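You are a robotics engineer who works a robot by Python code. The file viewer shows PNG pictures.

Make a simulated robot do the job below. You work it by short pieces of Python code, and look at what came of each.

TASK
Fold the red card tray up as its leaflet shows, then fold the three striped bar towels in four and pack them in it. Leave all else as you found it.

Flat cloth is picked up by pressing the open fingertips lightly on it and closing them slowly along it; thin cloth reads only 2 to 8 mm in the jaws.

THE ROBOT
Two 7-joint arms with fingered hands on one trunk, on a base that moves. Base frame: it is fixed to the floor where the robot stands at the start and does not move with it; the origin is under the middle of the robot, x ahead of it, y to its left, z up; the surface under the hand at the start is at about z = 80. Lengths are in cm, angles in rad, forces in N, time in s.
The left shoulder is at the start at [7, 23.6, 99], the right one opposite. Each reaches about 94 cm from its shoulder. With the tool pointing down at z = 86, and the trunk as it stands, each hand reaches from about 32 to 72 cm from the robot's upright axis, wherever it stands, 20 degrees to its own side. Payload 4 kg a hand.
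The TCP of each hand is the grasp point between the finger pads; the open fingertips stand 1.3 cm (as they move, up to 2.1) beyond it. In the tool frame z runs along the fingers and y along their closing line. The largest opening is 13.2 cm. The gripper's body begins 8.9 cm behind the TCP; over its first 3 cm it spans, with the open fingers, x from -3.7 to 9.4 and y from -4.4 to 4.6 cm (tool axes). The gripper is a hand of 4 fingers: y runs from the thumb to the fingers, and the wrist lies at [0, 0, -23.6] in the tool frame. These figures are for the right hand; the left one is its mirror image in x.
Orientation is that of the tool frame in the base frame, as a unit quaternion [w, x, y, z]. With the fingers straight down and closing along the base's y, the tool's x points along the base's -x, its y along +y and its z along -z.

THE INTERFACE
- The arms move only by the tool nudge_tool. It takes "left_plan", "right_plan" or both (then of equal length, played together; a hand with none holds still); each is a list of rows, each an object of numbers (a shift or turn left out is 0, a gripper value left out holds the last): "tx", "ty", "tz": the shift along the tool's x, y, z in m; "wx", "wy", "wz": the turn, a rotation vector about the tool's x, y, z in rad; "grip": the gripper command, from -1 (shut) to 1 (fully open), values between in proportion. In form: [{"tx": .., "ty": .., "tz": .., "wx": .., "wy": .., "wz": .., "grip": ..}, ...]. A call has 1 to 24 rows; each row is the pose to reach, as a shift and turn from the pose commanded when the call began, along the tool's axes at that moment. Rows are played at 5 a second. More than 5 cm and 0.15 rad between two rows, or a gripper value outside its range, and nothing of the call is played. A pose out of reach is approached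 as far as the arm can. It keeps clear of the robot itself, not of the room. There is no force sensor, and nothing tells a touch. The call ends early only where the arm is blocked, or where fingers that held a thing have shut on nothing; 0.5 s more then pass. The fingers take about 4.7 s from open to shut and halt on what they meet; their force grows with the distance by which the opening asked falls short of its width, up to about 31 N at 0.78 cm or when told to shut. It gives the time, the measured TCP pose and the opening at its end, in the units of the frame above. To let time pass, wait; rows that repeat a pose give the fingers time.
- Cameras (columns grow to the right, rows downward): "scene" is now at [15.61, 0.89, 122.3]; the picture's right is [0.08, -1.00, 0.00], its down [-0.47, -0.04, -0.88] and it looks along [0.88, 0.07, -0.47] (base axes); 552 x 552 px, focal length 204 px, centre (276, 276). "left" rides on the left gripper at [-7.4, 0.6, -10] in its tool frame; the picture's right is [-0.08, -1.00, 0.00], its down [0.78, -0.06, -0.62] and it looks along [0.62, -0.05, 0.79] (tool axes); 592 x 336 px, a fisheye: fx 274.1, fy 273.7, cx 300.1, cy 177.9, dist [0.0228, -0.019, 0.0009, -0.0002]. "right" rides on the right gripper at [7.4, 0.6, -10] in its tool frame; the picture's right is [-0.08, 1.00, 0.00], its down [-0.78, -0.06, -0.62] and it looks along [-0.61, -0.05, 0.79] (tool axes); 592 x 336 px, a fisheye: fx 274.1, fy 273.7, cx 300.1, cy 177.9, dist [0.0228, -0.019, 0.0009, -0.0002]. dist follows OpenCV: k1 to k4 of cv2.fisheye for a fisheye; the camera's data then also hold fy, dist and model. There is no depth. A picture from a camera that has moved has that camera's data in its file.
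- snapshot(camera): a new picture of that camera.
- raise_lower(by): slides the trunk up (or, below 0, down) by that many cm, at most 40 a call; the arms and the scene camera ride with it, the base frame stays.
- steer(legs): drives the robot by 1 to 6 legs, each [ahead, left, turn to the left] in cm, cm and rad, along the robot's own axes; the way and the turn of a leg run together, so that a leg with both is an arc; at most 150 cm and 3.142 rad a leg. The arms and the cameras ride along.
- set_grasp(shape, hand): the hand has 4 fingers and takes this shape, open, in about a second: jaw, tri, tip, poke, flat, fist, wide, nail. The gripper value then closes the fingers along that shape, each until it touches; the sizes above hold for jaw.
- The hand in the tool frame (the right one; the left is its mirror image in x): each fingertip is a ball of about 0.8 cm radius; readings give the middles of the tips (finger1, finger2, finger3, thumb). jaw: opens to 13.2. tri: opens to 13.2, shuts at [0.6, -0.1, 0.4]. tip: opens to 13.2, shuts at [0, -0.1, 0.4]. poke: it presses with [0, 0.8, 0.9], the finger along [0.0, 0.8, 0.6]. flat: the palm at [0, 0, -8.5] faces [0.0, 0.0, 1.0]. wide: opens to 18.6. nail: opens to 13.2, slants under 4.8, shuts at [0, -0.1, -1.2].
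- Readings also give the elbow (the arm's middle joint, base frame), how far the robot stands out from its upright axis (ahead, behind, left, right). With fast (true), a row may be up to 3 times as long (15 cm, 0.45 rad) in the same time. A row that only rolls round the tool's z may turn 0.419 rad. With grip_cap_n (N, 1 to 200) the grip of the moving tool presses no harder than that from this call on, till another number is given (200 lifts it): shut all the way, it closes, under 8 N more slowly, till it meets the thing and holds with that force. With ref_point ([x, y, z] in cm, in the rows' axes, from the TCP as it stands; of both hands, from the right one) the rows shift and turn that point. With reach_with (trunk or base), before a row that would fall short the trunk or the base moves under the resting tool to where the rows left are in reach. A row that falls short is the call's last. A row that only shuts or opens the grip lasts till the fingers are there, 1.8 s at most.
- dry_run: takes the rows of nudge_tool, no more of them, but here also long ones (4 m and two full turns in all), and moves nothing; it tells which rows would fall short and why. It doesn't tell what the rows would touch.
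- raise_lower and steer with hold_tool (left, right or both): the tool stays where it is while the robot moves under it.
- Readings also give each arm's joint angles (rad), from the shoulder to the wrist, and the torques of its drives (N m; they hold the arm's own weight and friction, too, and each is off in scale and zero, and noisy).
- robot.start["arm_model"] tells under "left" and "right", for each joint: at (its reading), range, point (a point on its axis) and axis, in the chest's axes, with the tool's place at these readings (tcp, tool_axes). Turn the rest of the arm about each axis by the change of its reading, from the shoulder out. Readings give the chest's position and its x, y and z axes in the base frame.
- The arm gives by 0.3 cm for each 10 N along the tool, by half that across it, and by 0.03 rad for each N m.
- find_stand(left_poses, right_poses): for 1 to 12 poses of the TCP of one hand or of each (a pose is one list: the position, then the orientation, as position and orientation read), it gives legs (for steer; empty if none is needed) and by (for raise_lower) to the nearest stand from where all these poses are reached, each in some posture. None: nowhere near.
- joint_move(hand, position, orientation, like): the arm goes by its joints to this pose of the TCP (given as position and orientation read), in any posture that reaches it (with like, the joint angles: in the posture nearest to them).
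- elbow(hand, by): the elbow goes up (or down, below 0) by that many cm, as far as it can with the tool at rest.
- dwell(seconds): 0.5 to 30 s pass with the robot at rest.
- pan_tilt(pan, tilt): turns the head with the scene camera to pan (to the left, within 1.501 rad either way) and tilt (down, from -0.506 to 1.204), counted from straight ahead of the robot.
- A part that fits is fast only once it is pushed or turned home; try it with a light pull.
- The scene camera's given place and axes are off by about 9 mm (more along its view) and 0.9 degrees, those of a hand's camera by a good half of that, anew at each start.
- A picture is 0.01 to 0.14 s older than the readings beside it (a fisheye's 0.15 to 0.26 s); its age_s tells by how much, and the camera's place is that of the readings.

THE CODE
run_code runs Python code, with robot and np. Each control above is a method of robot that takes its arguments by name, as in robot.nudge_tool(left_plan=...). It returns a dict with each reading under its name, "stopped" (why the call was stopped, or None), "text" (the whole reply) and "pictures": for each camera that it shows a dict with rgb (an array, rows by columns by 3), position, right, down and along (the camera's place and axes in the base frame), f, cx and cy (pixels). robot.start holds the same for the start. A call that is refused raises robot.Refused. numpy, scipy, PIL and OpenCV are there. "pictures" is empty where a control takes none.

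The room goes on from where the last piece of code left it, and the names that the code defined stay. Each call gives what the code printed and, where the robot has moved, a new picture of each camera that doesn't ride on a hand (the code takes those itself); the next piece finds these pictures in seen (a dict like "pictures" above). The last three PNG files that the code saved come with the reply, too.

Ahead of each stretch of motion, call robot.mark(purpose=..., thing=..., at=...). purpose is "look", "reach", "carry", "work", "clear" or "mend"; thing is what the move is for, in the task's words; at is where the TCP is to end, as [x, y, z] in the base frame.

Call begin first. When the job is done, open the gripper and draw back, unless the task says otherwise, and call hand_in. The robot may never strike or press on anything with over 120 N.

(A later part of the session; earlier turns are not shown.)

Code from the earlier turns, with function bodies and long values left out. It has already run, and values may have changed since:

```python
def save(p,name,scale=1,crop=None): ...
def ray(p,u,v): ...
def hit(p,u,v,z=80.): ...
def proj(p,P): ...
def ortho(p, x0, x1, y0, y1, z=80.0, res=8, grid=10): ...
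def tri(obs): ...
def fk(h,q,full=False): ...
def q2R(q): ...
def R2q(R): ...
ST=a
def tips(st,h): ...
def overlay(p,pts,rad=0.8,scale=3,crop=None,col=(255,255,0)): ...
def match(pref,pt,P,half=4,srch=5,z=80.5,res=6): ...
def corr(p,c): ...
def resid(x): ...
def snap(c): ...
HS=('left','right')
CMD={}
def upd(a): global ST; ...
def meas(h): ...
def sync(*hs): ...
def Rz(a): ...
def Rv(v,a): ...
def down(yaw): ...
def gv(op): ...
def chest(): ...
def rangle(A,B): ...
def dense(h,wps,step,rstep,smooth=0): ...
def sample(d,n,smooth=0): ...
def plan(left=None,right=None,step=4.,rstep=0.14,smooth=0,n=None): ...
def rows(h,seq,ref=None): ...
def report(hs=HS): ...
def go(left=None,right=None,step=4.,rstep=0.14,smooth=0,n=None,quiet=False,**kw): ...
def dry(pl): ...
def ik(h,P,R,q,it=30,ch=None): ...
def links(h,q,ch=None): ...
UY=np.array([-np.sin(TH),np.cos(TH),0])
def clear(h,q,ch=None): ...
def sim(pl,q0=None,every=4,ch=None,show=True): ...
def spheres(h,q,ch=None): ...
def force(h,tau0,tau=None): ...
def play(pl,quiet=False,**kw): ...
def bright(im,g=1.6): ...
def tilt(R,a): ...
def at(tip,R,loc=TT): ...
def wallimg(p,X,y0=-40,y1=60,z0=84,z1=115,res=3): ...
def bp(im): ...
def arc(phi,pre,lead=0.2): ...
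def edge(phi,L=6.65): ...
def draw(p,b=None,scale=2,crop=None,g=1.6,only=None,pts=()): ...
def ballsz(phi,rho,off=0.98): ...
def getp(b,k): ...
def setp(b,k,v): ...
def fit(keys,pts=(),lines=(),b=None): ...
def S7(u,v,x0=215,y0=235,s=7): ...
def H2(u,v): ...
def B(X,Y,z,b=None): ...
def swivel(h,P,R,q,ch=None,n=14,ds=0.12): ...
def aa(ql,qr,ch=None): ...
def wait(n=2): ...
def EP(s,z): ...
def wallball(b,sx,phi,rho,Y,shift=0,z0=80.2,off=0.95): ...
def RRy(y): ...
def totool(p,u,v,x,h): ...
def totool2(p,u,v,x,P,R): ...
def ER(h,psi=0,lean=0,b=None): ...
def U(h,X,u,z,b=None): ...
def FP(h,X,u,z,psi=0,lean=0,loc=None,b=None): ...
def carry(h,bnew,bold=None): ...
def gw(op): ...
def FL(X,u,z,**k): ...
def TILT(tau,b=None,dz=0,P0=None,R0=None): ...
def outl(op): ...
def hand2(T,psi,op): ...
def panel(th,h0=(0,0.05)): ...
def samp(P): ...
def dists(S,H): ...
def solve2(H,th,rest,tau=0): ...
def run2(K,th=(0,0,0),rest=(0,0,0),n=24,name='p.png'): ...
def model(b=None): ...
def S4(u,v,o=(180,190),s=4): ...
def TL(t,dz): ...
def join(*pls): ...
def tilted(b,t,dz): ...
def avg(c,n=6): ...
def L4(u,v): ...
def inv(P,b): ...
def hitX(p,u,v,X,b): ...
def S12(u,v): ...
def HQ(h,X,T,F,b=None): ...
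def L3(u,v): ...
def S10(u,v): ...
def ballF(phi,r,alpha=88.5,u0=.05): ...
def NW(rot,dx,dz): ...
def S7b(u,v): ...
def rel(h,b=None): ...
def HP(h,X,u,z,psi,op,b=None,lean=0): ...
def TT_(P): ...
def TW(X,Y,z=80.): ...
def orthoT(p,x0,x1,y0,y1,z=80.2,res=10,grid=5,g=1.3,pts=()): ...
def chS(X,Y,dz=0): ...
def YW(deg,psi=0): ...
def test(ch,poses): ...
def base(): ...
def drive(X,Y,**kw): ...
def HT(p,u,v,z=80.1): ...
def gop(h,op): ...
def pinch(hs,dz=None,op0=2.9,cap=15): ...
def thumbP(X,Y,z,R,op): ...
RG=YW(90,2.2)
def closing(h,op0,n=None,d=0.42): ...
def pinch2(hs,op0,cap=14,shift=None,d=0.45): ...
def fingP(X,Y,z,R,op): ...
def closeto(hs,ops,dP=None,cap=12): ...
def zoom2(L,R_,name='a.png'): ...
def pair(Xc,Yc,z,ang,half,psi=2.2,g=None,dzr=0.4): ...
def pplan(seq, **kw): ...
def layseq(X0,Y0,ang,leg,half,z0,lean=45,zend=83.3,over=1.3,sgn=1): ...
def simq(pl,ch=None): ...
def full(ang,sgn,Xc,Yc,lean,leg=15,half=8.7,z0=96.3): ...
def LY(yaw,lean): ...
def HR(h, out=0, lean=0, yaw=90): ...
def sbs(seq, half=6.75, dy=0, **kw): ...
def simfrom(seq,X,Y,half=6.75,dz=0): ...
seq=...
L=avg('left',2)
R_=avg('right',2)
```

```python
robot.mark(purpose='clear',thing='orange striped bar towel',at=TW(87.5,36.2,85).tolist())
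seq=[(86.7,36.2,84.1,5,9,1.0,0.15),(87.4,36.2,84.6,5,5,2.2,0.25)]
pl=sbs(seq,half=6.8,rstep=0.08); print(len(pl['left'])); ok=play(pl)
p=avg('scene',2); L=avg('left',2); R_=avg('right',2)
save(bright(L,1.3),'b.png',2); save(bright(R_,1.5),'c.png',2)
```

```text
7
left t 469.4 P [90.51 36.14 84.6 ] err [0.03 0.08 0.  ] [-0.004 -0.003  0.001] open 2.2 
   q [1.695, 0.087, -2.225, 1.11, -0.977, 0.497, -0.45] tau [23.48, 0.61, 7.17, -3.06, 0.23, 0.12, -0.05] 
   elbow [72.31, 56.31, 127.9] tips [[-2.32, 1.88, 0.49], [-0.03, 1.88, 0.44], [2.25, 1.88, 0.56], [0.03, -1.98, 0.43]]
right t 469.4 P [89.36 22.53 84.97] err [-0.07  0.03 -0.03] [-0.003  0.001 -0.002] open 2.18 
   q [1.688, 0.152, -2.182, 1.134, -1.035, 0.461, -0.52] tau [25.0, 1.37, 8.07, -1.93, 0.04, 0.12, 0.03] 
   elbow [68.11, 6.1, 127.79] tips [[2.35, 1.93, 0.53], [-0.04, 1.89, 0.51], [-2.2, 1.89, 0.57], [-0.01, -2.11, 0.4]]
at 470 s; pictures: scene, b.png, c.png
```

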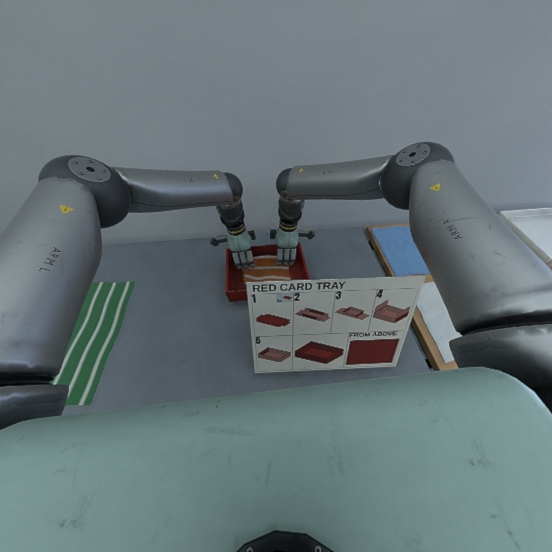

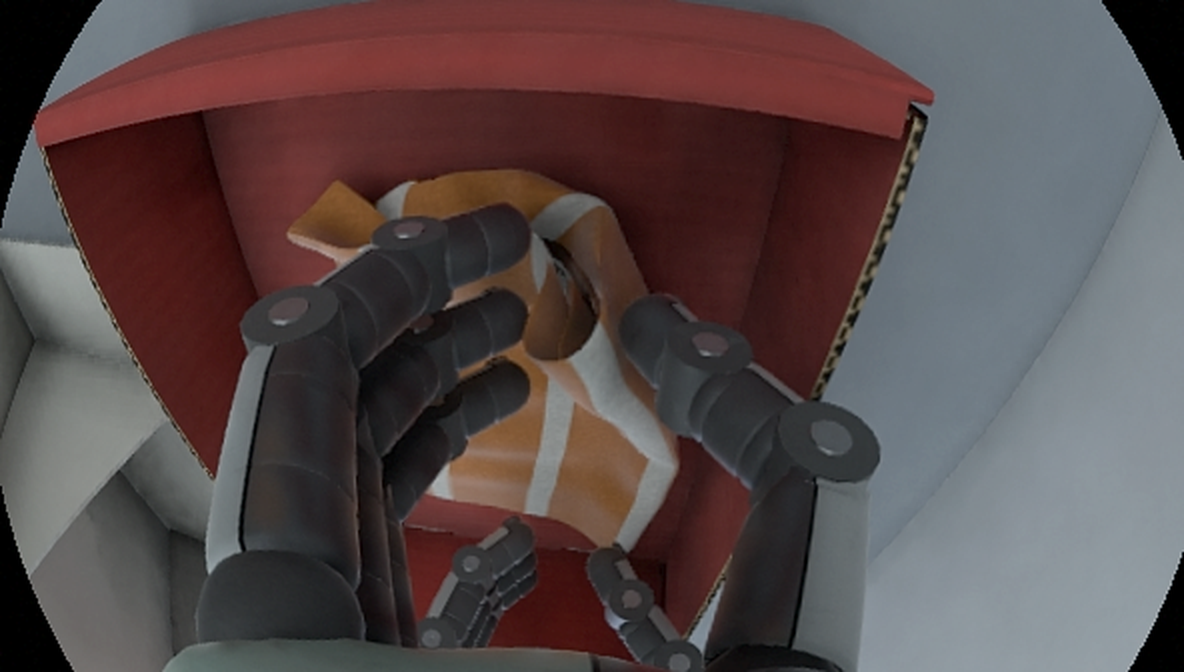

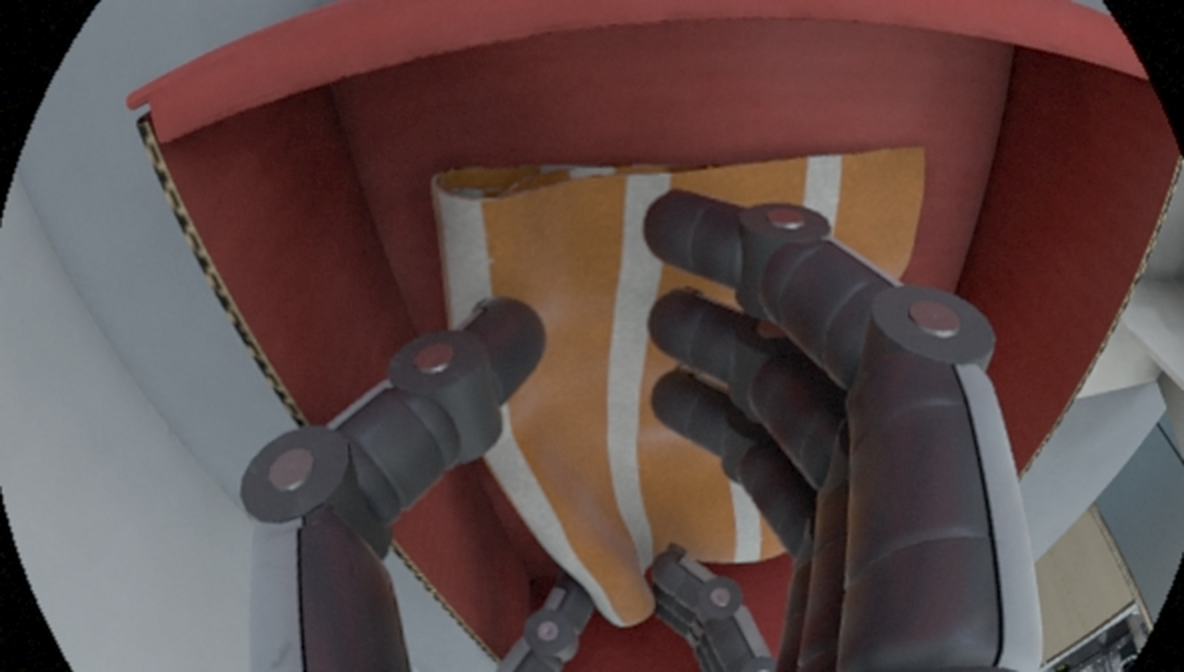

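```python
robot.mark(purpose='work',thing='orange striped bar towel (pat the standing corner flat)',at=TW(89,43.3,82.8).tolist())
gl=gop('left',0.3)
pl=plan(left=[(TW(87.0,43.1,88.3),HR('left',4,0),gop('left',1.6),1.3),(TW(85.3,43.3,87.6),HR('left',3,-6),gl,0.8),(TW(86.2,43.3,85.0),HR('left',3,-9),gl,0.9),(TW(89.0,43.3,82.8),HR('left',3,-11),gl,0.8)],
        right=[(TW(87,29,89),HR('right',5,2),gop('right',2.6),1.5),(TW(84,26,97),HR('right',3,0),gop('right',3.5),1.5)],rstep=0.09)
me,mm,mc,mg,q=simq(pl); print(len(pl['left']),me,mm,mc); ok=play(pl)
L=avg('left',2); R_=avg('right',2)
save(bright(L,1.3),'b.png',2); save(bright(R_,1.5),'c.png',2)
```

```text
13 1.9129033653633793e-05 5.764664632146328 [14.01216599 15.17085626  9.75962451]
left t 473.5 P [92.01 36.31 82.81] err [-0.09  0.08  0.01] [-0.001 -0.001  0.001] open 0.23 
   q [1.695, 0.173, -2.201, 1.36, -0.876, 0.07, -0.335] tau [22.24, 0.76, 8.02, -2.86, 0.28, -0.15, -0.07] 
   elbow [72.39, 59.21, 127.9] tips [[-2.27, 0.95, 0.49], [-0.01, 0.98, 0.61], [2.35, 1.01, 0.49], [0.0, -1.03, 0.37]]
right t 473.5 P [85.73 19.52 97.  ] err [-0.04  0.14  0.  ] [-0.002 -0.004  0.   ] open 3.29 
   q [1.939, 0.374, -2.063, 1.552, -1.171, 0.363, -0.4] tau [22.13, 0.48, 9.88, -2.3, 0.03, 0.09, 0.07] 
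   elbow [64.5, -0.91, 136.1] tips [[2.34, 2.55, 0.6], [0.04, 2.53, 0.48], [-2.33, 2.49, 0.63], [-0.01, -2.62, 0.39]]
at 474 s; pictures: scene, b.png, c.png
```

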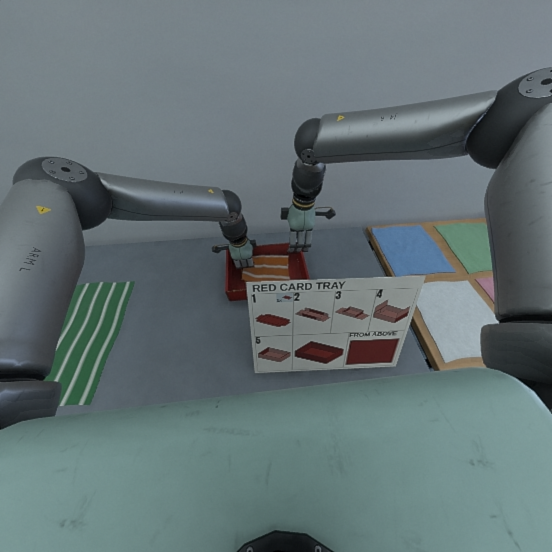

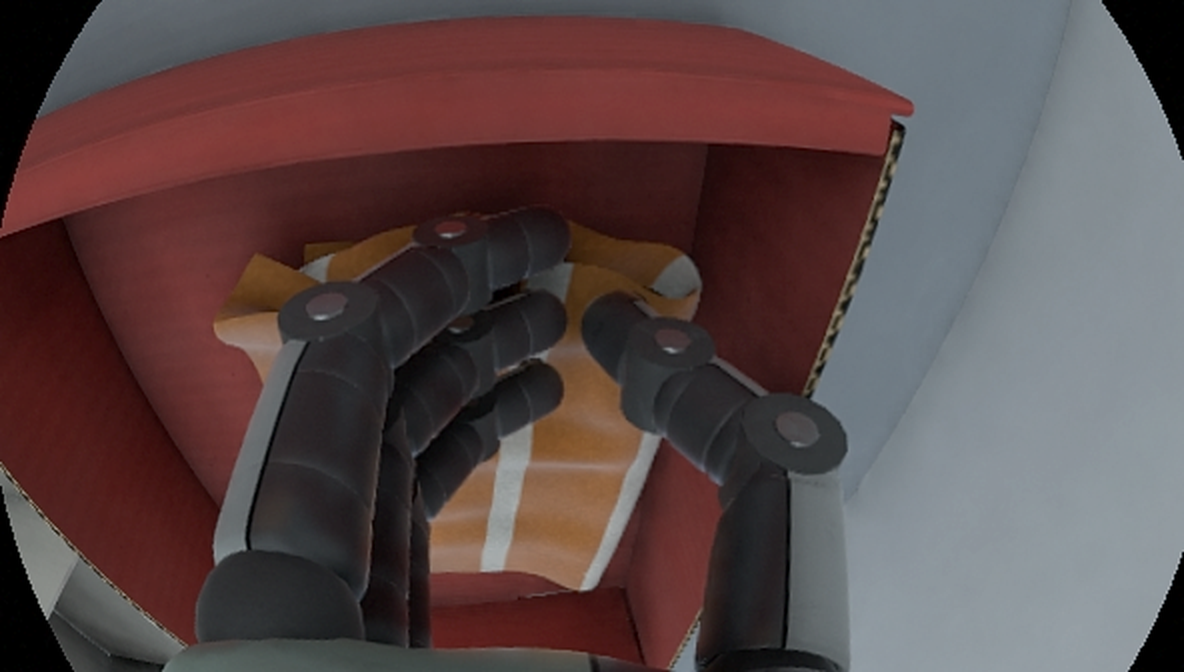

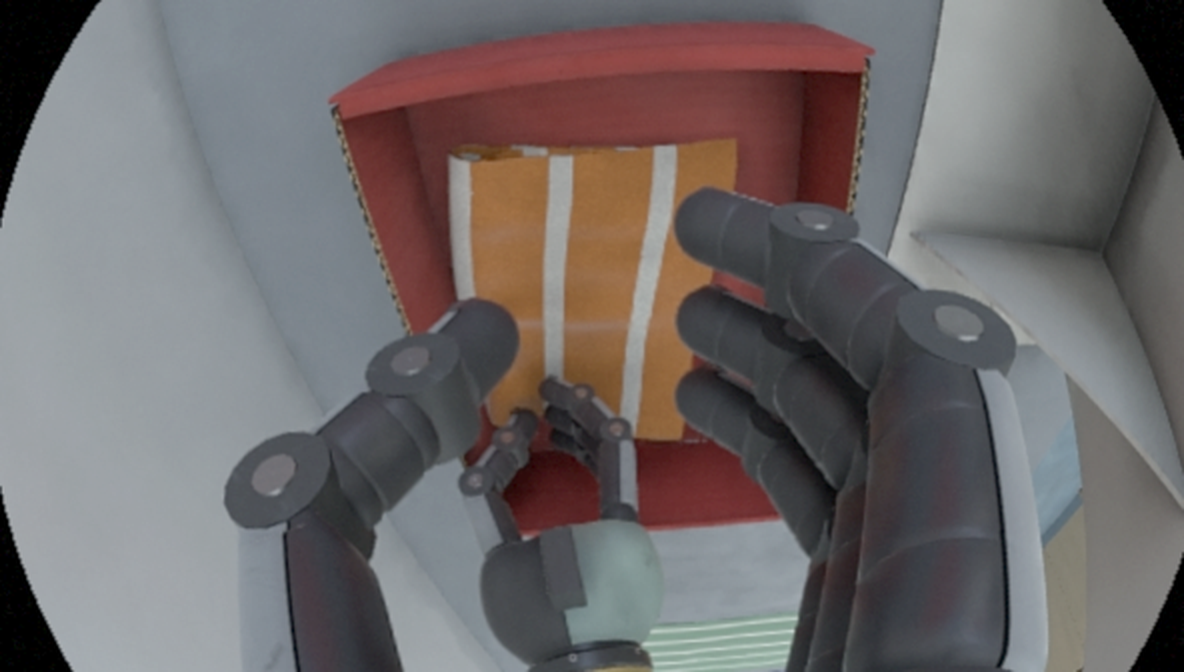

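```python
go(left=[(TW(89.1,43.3,82.0),HR('left',3,-11),gl,0.5)],quiet=True); print('press',round(ST['left_position'][2]-82.0,2))
robot.mark(purpose='clear',thing='orange striped bar towel',at=TW(78,47,97).tolist())
pl=plan(left=[(TW(88,43.5,86),HR('left',3,-8),gl,1.6),(TW(85,45,92.5),HR('left',1,-2),gop('left',2.5),2.2),(TW(79,47.5,97),RG,gop('left',6.5),1.6)],
        right=[(TW(79,27.8,97.4),RG,gop('right',6.5))],rstep=0.09,smooth=1)
me,mm,mc,mg,q=simq(pl); print(len(pl['left']),me,mm,mc); ok=play(pl)
L=avg('left',3); R_=avg('right',3); p=avg('scene',2)
save(np.hstack([orthoT(q,70,98,18,54,81,16) for q in (L,R_)]),'a.png')
save(bright(L,1.3),'b.png',2); save(bright(R_,1.5),'c.png',2)
```

```text
press 0.02
14 9.040252971015995e-05 8.188630173506688 [11.61573178 17.40454523 10.51016058]
left t 478.0 P [82.5  41.32 97.  ] err [0.04 0.12 0.  ] [-0.004 -0.004  0.003] open 6.02 
   q [1.984, 0.351, -2.072, 1.707, -1.176, 0.367, -0.239] tau [19.25, -0.02, 8.56, -3.25, -0.08, 0.2, -0.1] 
   elbow [69.6, 65.4, 137.5] tips [[-2.28, 3.92, 0.6], [0.0, 3.89, 0.56], [2.27, 3.95, 0.52], [-0.03, -4.01, 0.45]]
right t 478.0 P [80.88 21.77 97.42] err [-0.05  0.21  0.02] [0.004 0.001 0.   ] open 6.38 
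   q [1.953, 0.354, -2.012, 1.686, -1.236, 0.356, -0.269] tau [21.22, 0.82, 9.49, -2.13, 0.0, 0.09, 0.05] 
   elbow [64.5, -0.29, 136.69] tips [[2.33, 4.05, 0.62], [-0.04, 4.0, 0.45], [-2.25, 3.92, 0.65], [-0.02, -4.22, 0.42]]
at 478 s; pictures: scene, a.png, b.png, c.png
```

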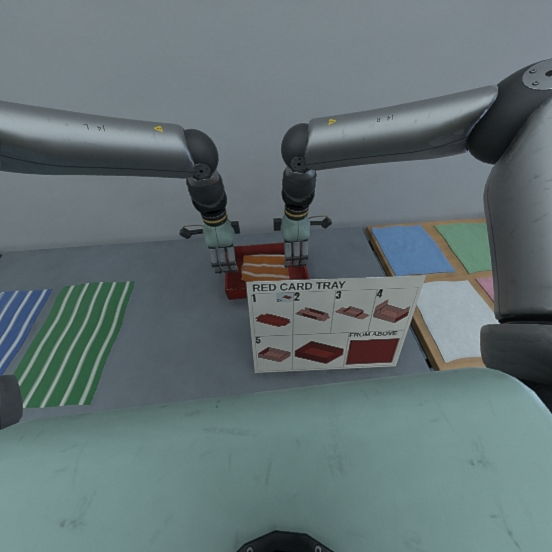

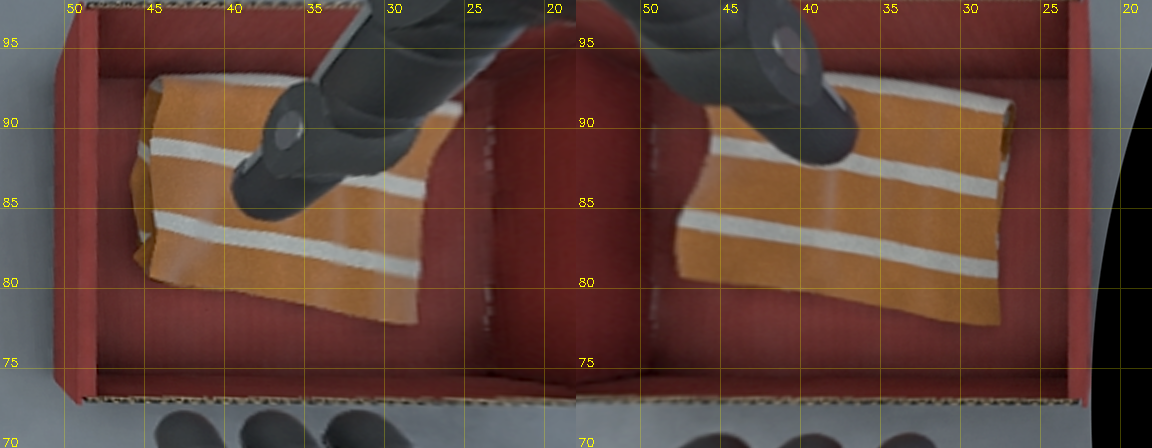

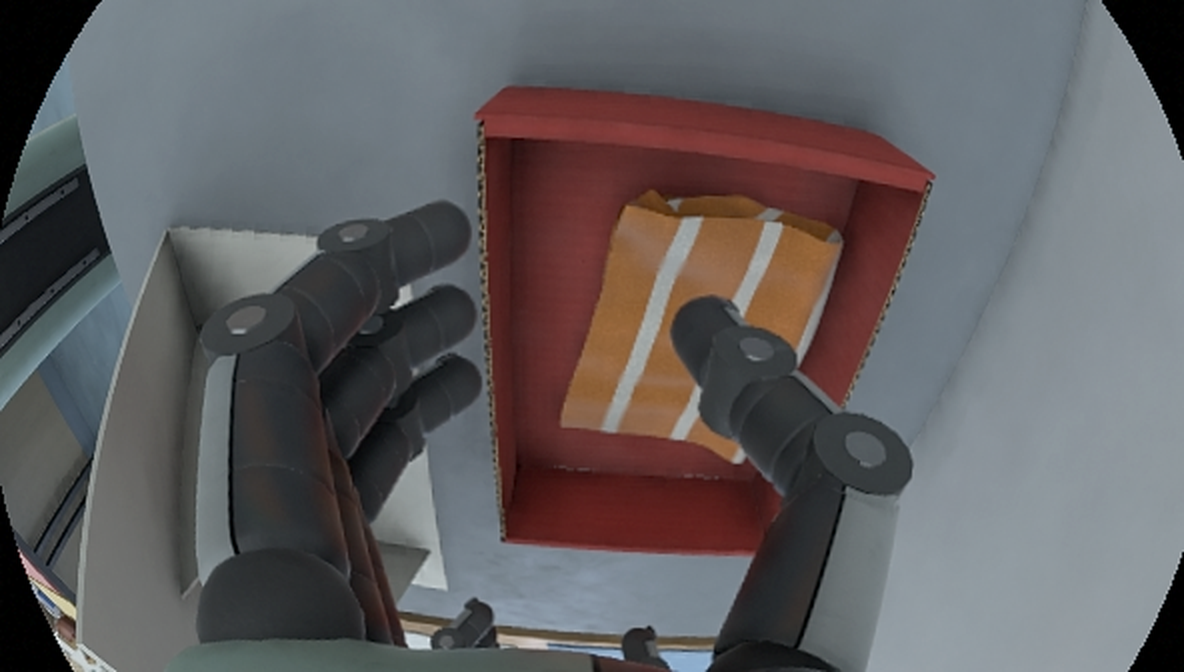

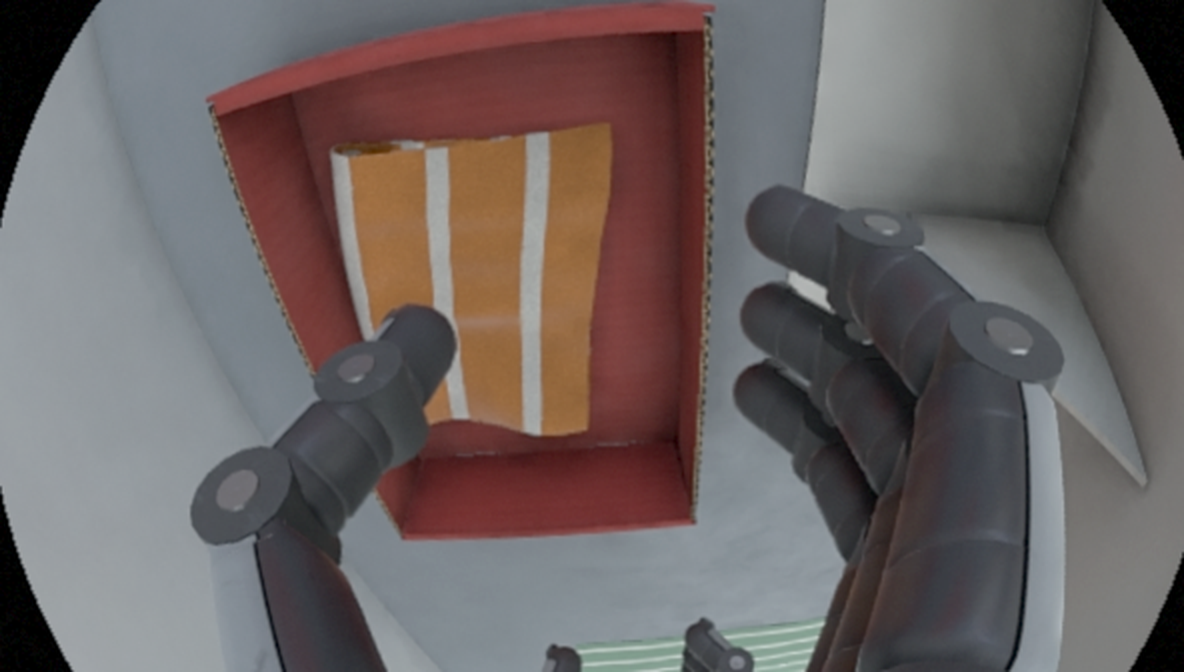

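```python
robot.mark(purpose='reach',thing='green striped bar towel (mid-line)',at=TW(66.3,100.3,82).tolist())
drive(22,100.3)
for h in HS: print(h,TT_(CMD[h][0]).round(2),CMD[h][0][2])
p=avg('scene',4); L=avg('left',2); R_=avg('right',2)
save(np.hstack([orthoT(q,42,92,80,120,80.2,13) for q in (L,p,R_)]),'a.png')
```

```text
leg [-3.76 62.55  0.  ] None [ 22.67 100.5   -0.09] t 481.7 chest z 125.37
left [ 75.64 109.89] 97.05
right [75.53 90.22] 97.42
at 482 s; pictures: scene, a.png
```

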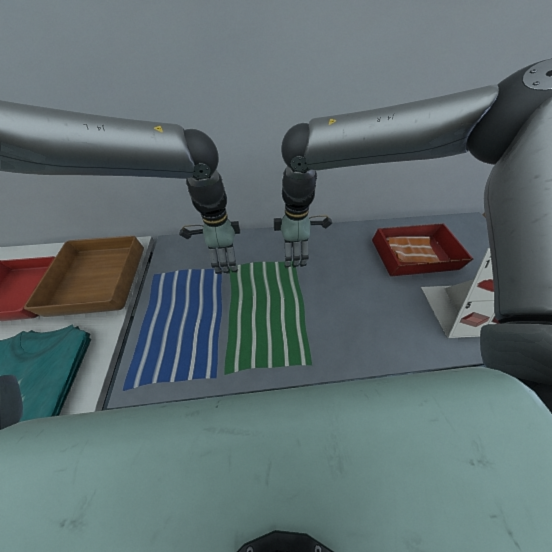

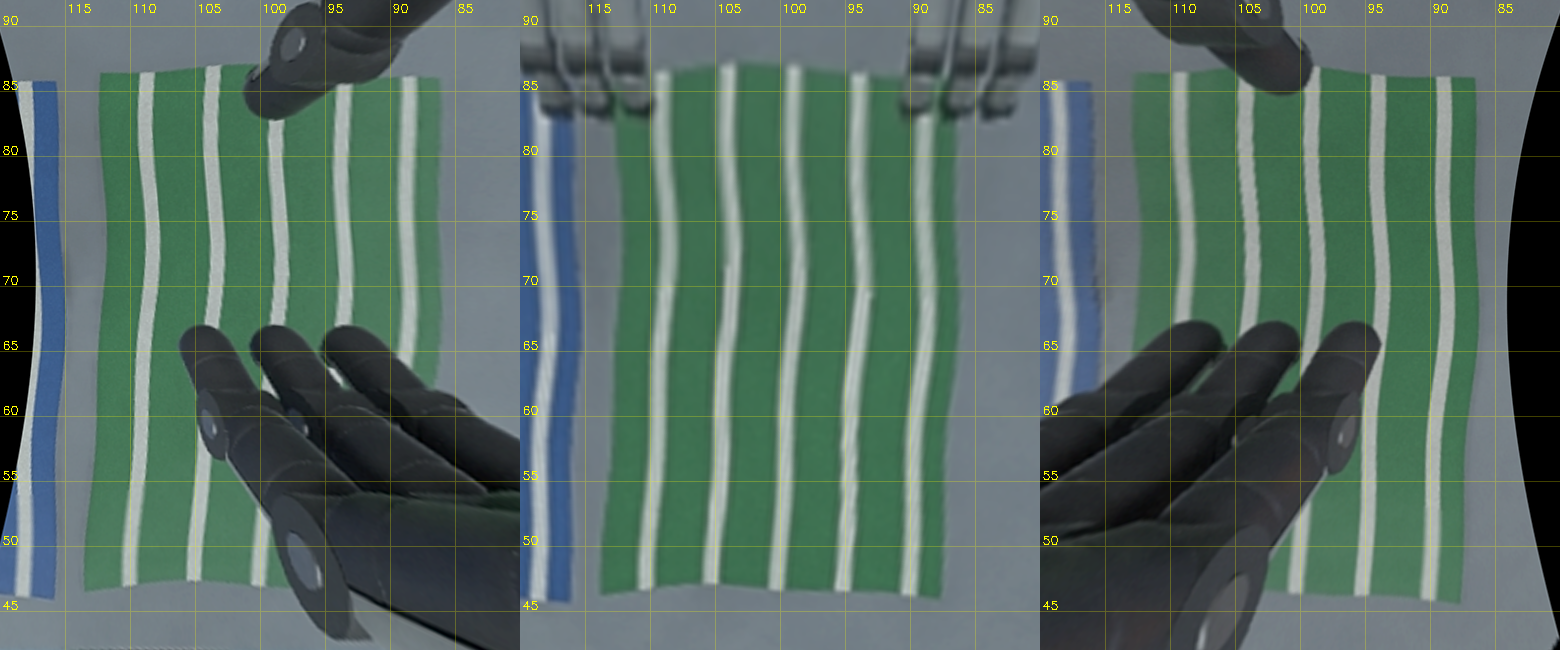

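```python
op=7.5; RP=YW(88.5,2.2)
W={'left':[(TW(69,109.7,89),RP,gop('left',op),3),(TW(66.0,109.6,83.2),RP,gop('left',op),2),(TW(65.95,109.6,81.0),RP,gop('left',op),0.8)],
   'right':[(TW(68.5,89.3,89.4),RP,gop('right',op),3),(TW(65.4,88.9,83.6),RP,gop('right',op),2),(TW(65.35,88.9,81.35),RP,gop('right',op),0.8)]}
pl=plan(**W); play(pl)
robot.mark(purpose='work',thing='green striped bar towel (pinch the mid-line)',at=TW(65.7,99.2,81.3).tolist())
closeto(HS,[7.0,6.5,6.0,5.5,5.0,4.5,4.0,3.5],cap=13)
L=avg('left',2); R_=avg('right',2)
save(bright(L,1.3),'b.png',2); save(bright(R_,1.5),'c.png',2)
```

```text
left t 484.1 P [ 74.26 104.2   81.29] err [-0.03  0.07  0.29] [-0.004 -0.011  0.002] open 7.52 
   q [1.696, 0.354, -2.166, 1.909, -1.011, -0.038, -0.086] tau [15.79, 0.2, 6.47, -0.82, 0.37, 0.12, -0.05] 
   elbow [73.41, 127.99, 127.91] tips [[-2.31, 4.55, 0.5], [0.03, 4.47, 0.65], [2.33, 4.5, 0.65], [-0.03, -4.68, 0.44]]
right t 484.1 P [72.07 83.69 81.63] err [-0.01  0.15  0.28] [ 0.003 -0.01   0.002] open 7.42 
   q [1.672, 0.424, -2.124, 1.943, -1.058, -0.066, -0.087] tau [16.6, 0.55, 7.41, 1.17, 0.41, 0.13, 0.07] 
   elbow [66.82, 59.69, 127.08] tips [[2.3, 4.59, 0.61], [-0.02, 4.48, 0.5], [-2.32, 4.47, 0.55], [-0.04, -4.7, 0.29]]
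left t 488.6 P [ 74.23 104.24  81.09] err [-0.06  0.11  0.09] [-0.002 -0.001  0.001] open 2.71 
   q [1.693, 0.354, -2.166, 1.904, -1.011, -0.028, -0.091] tau [17.19, -0.25, 7.26, -1.29, -0.04, 0.01, -0.07] 
   elbow [73.39, 127.98, 127.8] tips [[-2.31, 2.02, 0.38], [-0.03, 1.95, 0.35], [2.34, 2.04, 0.37], [-0.02, -1.63, 0.08]]
right t 488.6 P [72.09 83.63 81.44] err [0.01 0.09 0.09] [-0.005 -0.001  0.005] open 2.78 
   q [1.67, 0.417, -2.124, 1.934, -1.065, -0.056, -0.089] tau [18.42, 0.4, 8.59, 0.62, -0.04, -0.13, 0.03] 
   elbow [66.9, 60.02, 126.99] tips [[2.39, 1.97, 0.37], [-0.03, 2.01, 0.43], [-2.36, 2.0, 0.4], [-0.09, -1.57, 0.05]]
at 489 s; pictures: scene, b.png, c.png
```

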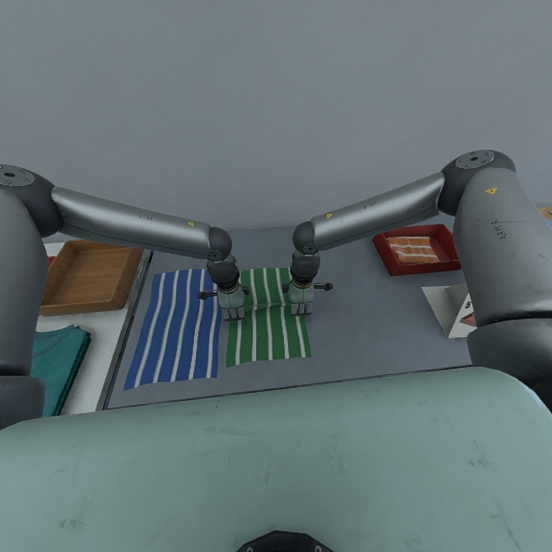

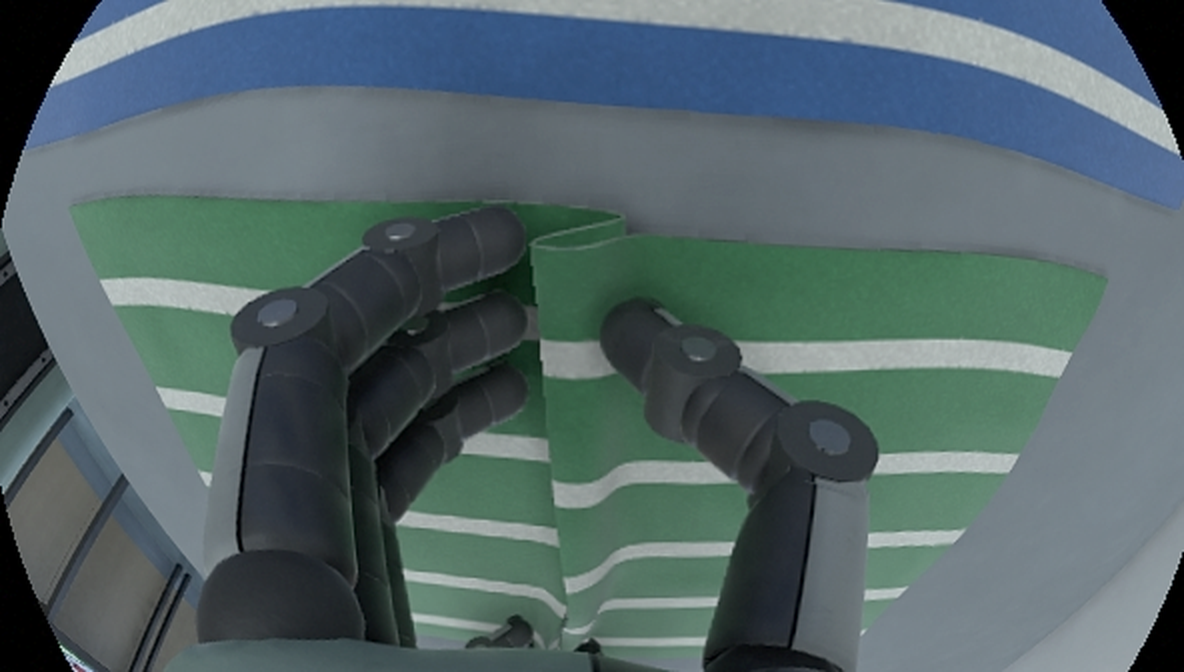

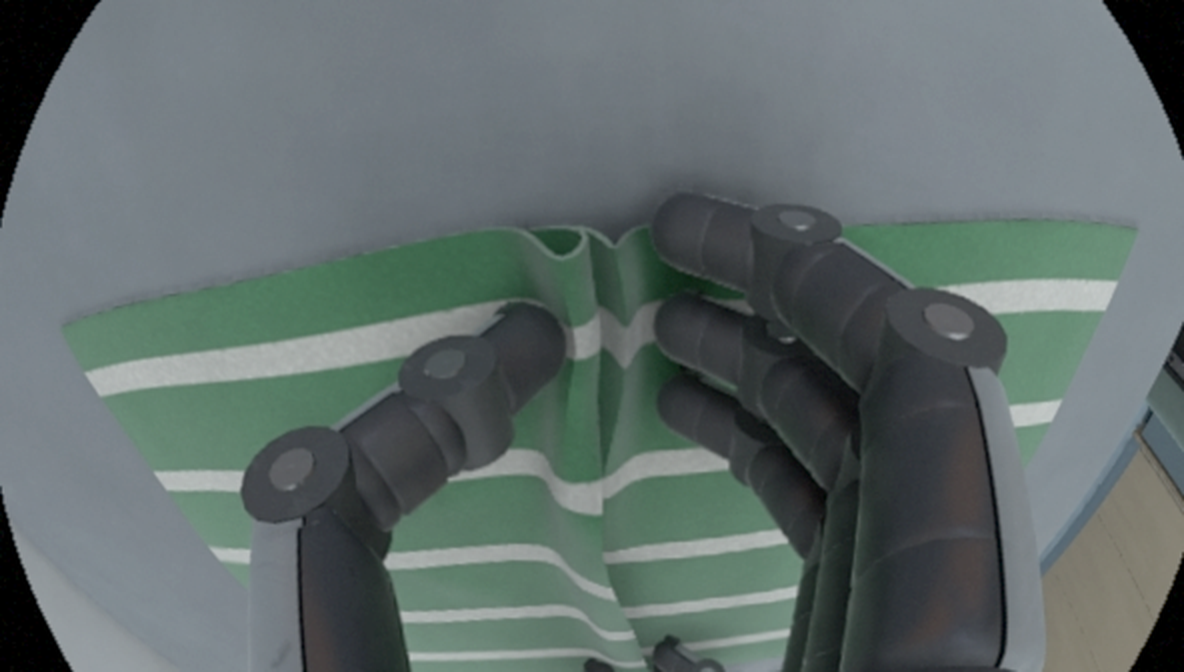

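```python
closeto(HS,[2.9,2.4,1.9,1.4],dP={'left':-0.2*UY,'right':0.2*UY},cap=13)
L=avg('left',2); R_=avg('right',2); zoom2(L,R_)
```

```text
left t 491.0 P [ 74.26 104.04  81.09] err [-0.01  0.11  0.09] [-0.003  0.     0.002] open 1.26 
   q [1.691, 0.349, -2.164, 1.899, -1.012, -0.024, -0.091] tau [16.95, 0.23, 7.23, -1.24, 0.11, -0.17, -0.11] 
   elbow [73.39, 127.8, 127.69] tips [[-2.32, 1.12, 0.26], [0.12, 1.31, 0.39], [2.24, 1.01, 0.35], [0.02, -0.71, 0.05]]
right t 491.0 P [72.09 83.81 81.46] err [-0.    0.07  0.11] [-0.003  0.     0.002] open 1.1 
   q [1.669, 0.412, -2.122, 1.932, -1.065, -0.054, -0.086] tau [18.56, 0.82, 8.29, 1.08, -0.08, -0.21, 0.08] 
   elbow [66.99, 60.11, 126.98] tips [[2.3, 0.95, 0.42], [-0.1, 1.11, 0.37], [-2.3, 0.97, 0.39], [-0.07, -0.74, -0.01]]
at 491 s; pictures: scene, a.png
```

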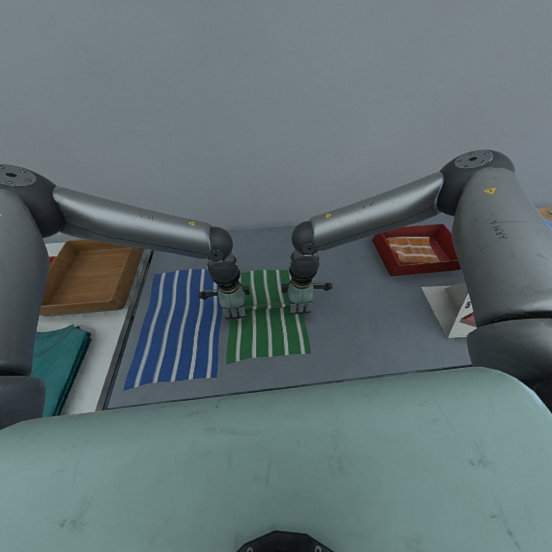

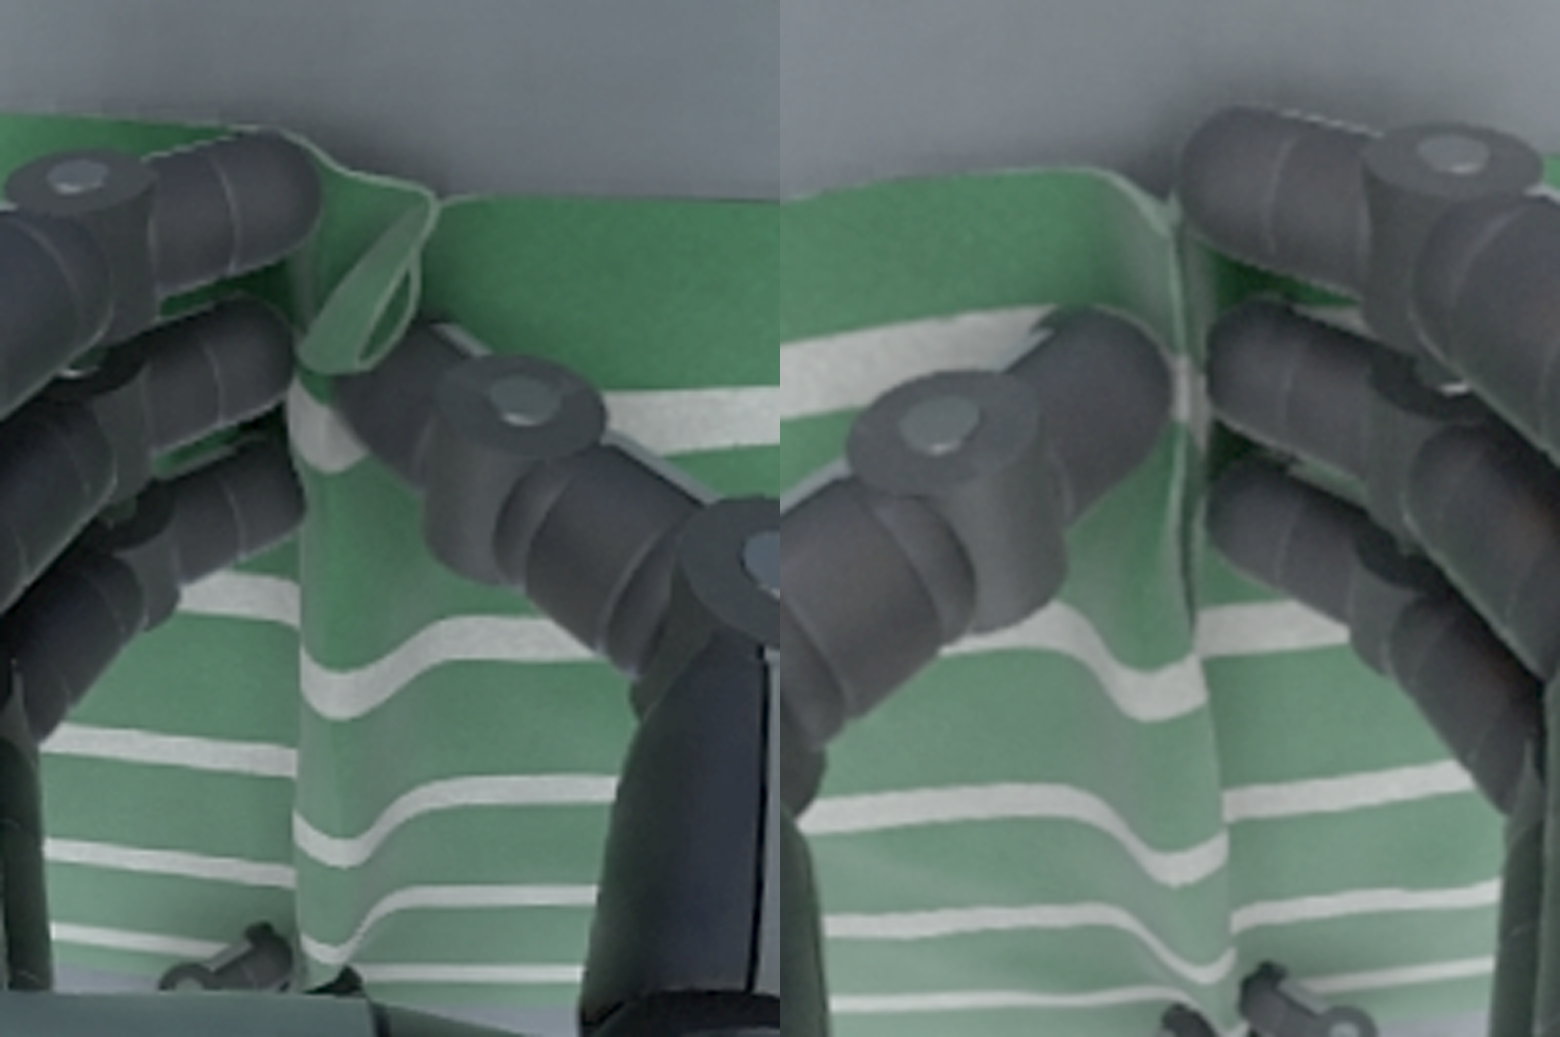

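```python
def crest(p,u,v,u0,v0):
    Y=TT_(hit(p,u0,v0,80.25))[1]; o=np.array(p['position']); d=ray(p,u,v); t=(Y-o@UY)/(d@UY); P=o+t*d
    return round(Y,2),TT_(P).round(2),round(P[2],2)
f=lambda x,y:(200+x/3.9,70+y/3.9)
print('left',crest(L,*f(325,440),*f(700,420)),[round(t[2],2) for t in tips(ST,'left')])
print('right',crest(R_,*f(1188-780,388),*f(980-780,343)),[round(t[2],2) for t in tips(ST,'right')])
print('right stripe4',crest(R_,*f(1160-780,695),*f(1020-780,622)))
save(bright(R_,1.8),'a.png',12,(270,105,345,230))
```

```text
left (np.float64(108.37), array([ 65.6 , 108.37]), np.float64(81.16)) [np.float64(80.87), np.float64(80.75), np.float64(80.79), np.float64(81.01)]
right (np.float64(89.23), array([64.91, 89.23]), np.float64(81.63)) [np.float64(81.08), np.float64(81.13), np.float64(81.1), np.float64(81.44)]
right stripe4 (np.float64(94.26), array([65.79, 94.26]), np.float64(81.86))
at 491 s; pictures: a.png
```

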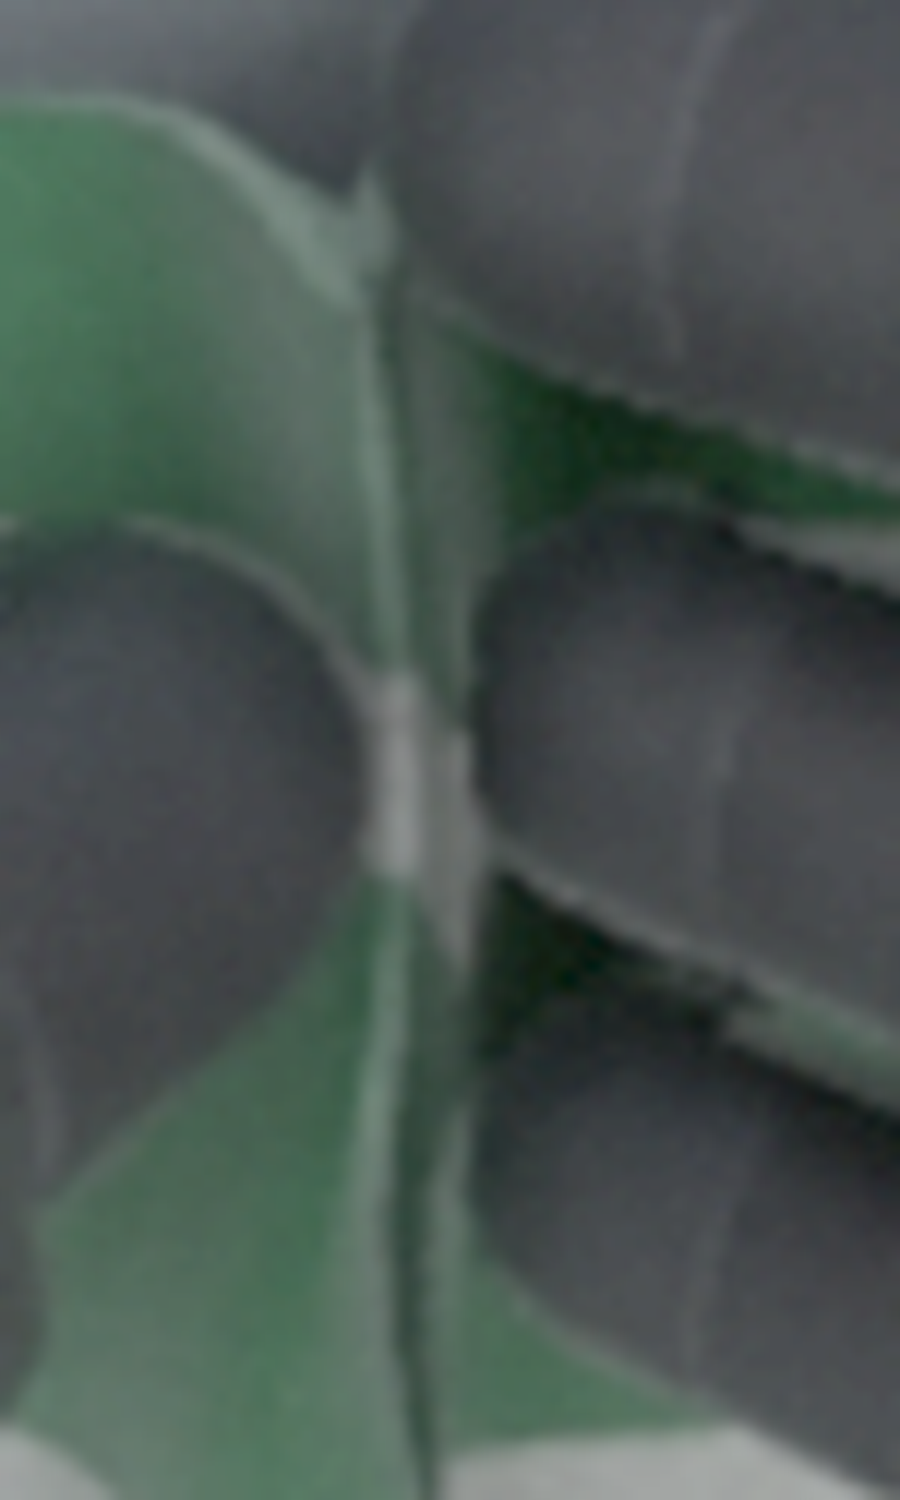

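```python
g=lambda o:gop('right',o)
pa=plan(right=[(TW(65.35,89.1,82.05),RP,g(1.8),0.4),(TW(65.35,89.1,82.2),RP,g(4.6),0.025)]); print(len(pa['right'])); play(pa,quiet=True)
go(right=[(TW(65.35,89.1,81.35),RP,g(4.6))],step=0.5,quiet=True)
closeto(['right'],[4.1,3.6,3.1,2.6,2.1,1.6],cap=13)
L=avg('left',2); R_=avg('right',2); zoom2(L,R_)
```

```text
8
right t 498.8 P [72.08 83.78 81.4 ] err [-0.01  0.04  0.05] [-0.003  0.     0.002] open 1.44 
   q [1.665, 0.414, -2.119, 1.93, -1.066, -0.056, -0.087] tau [19.04, 0.49, 8.81, 0.93, -0.07, -0.15, 0.11] 
   elbow [66.89, 60.09, 126.9] tips [[2.29, 1.19, 0.29], [0.03, 1.4, 0.36], [-2.28, 1.07, 0.3], [-0.03, -0.65, -0.04]]
at 499 s; pictures: scene, a.png
```

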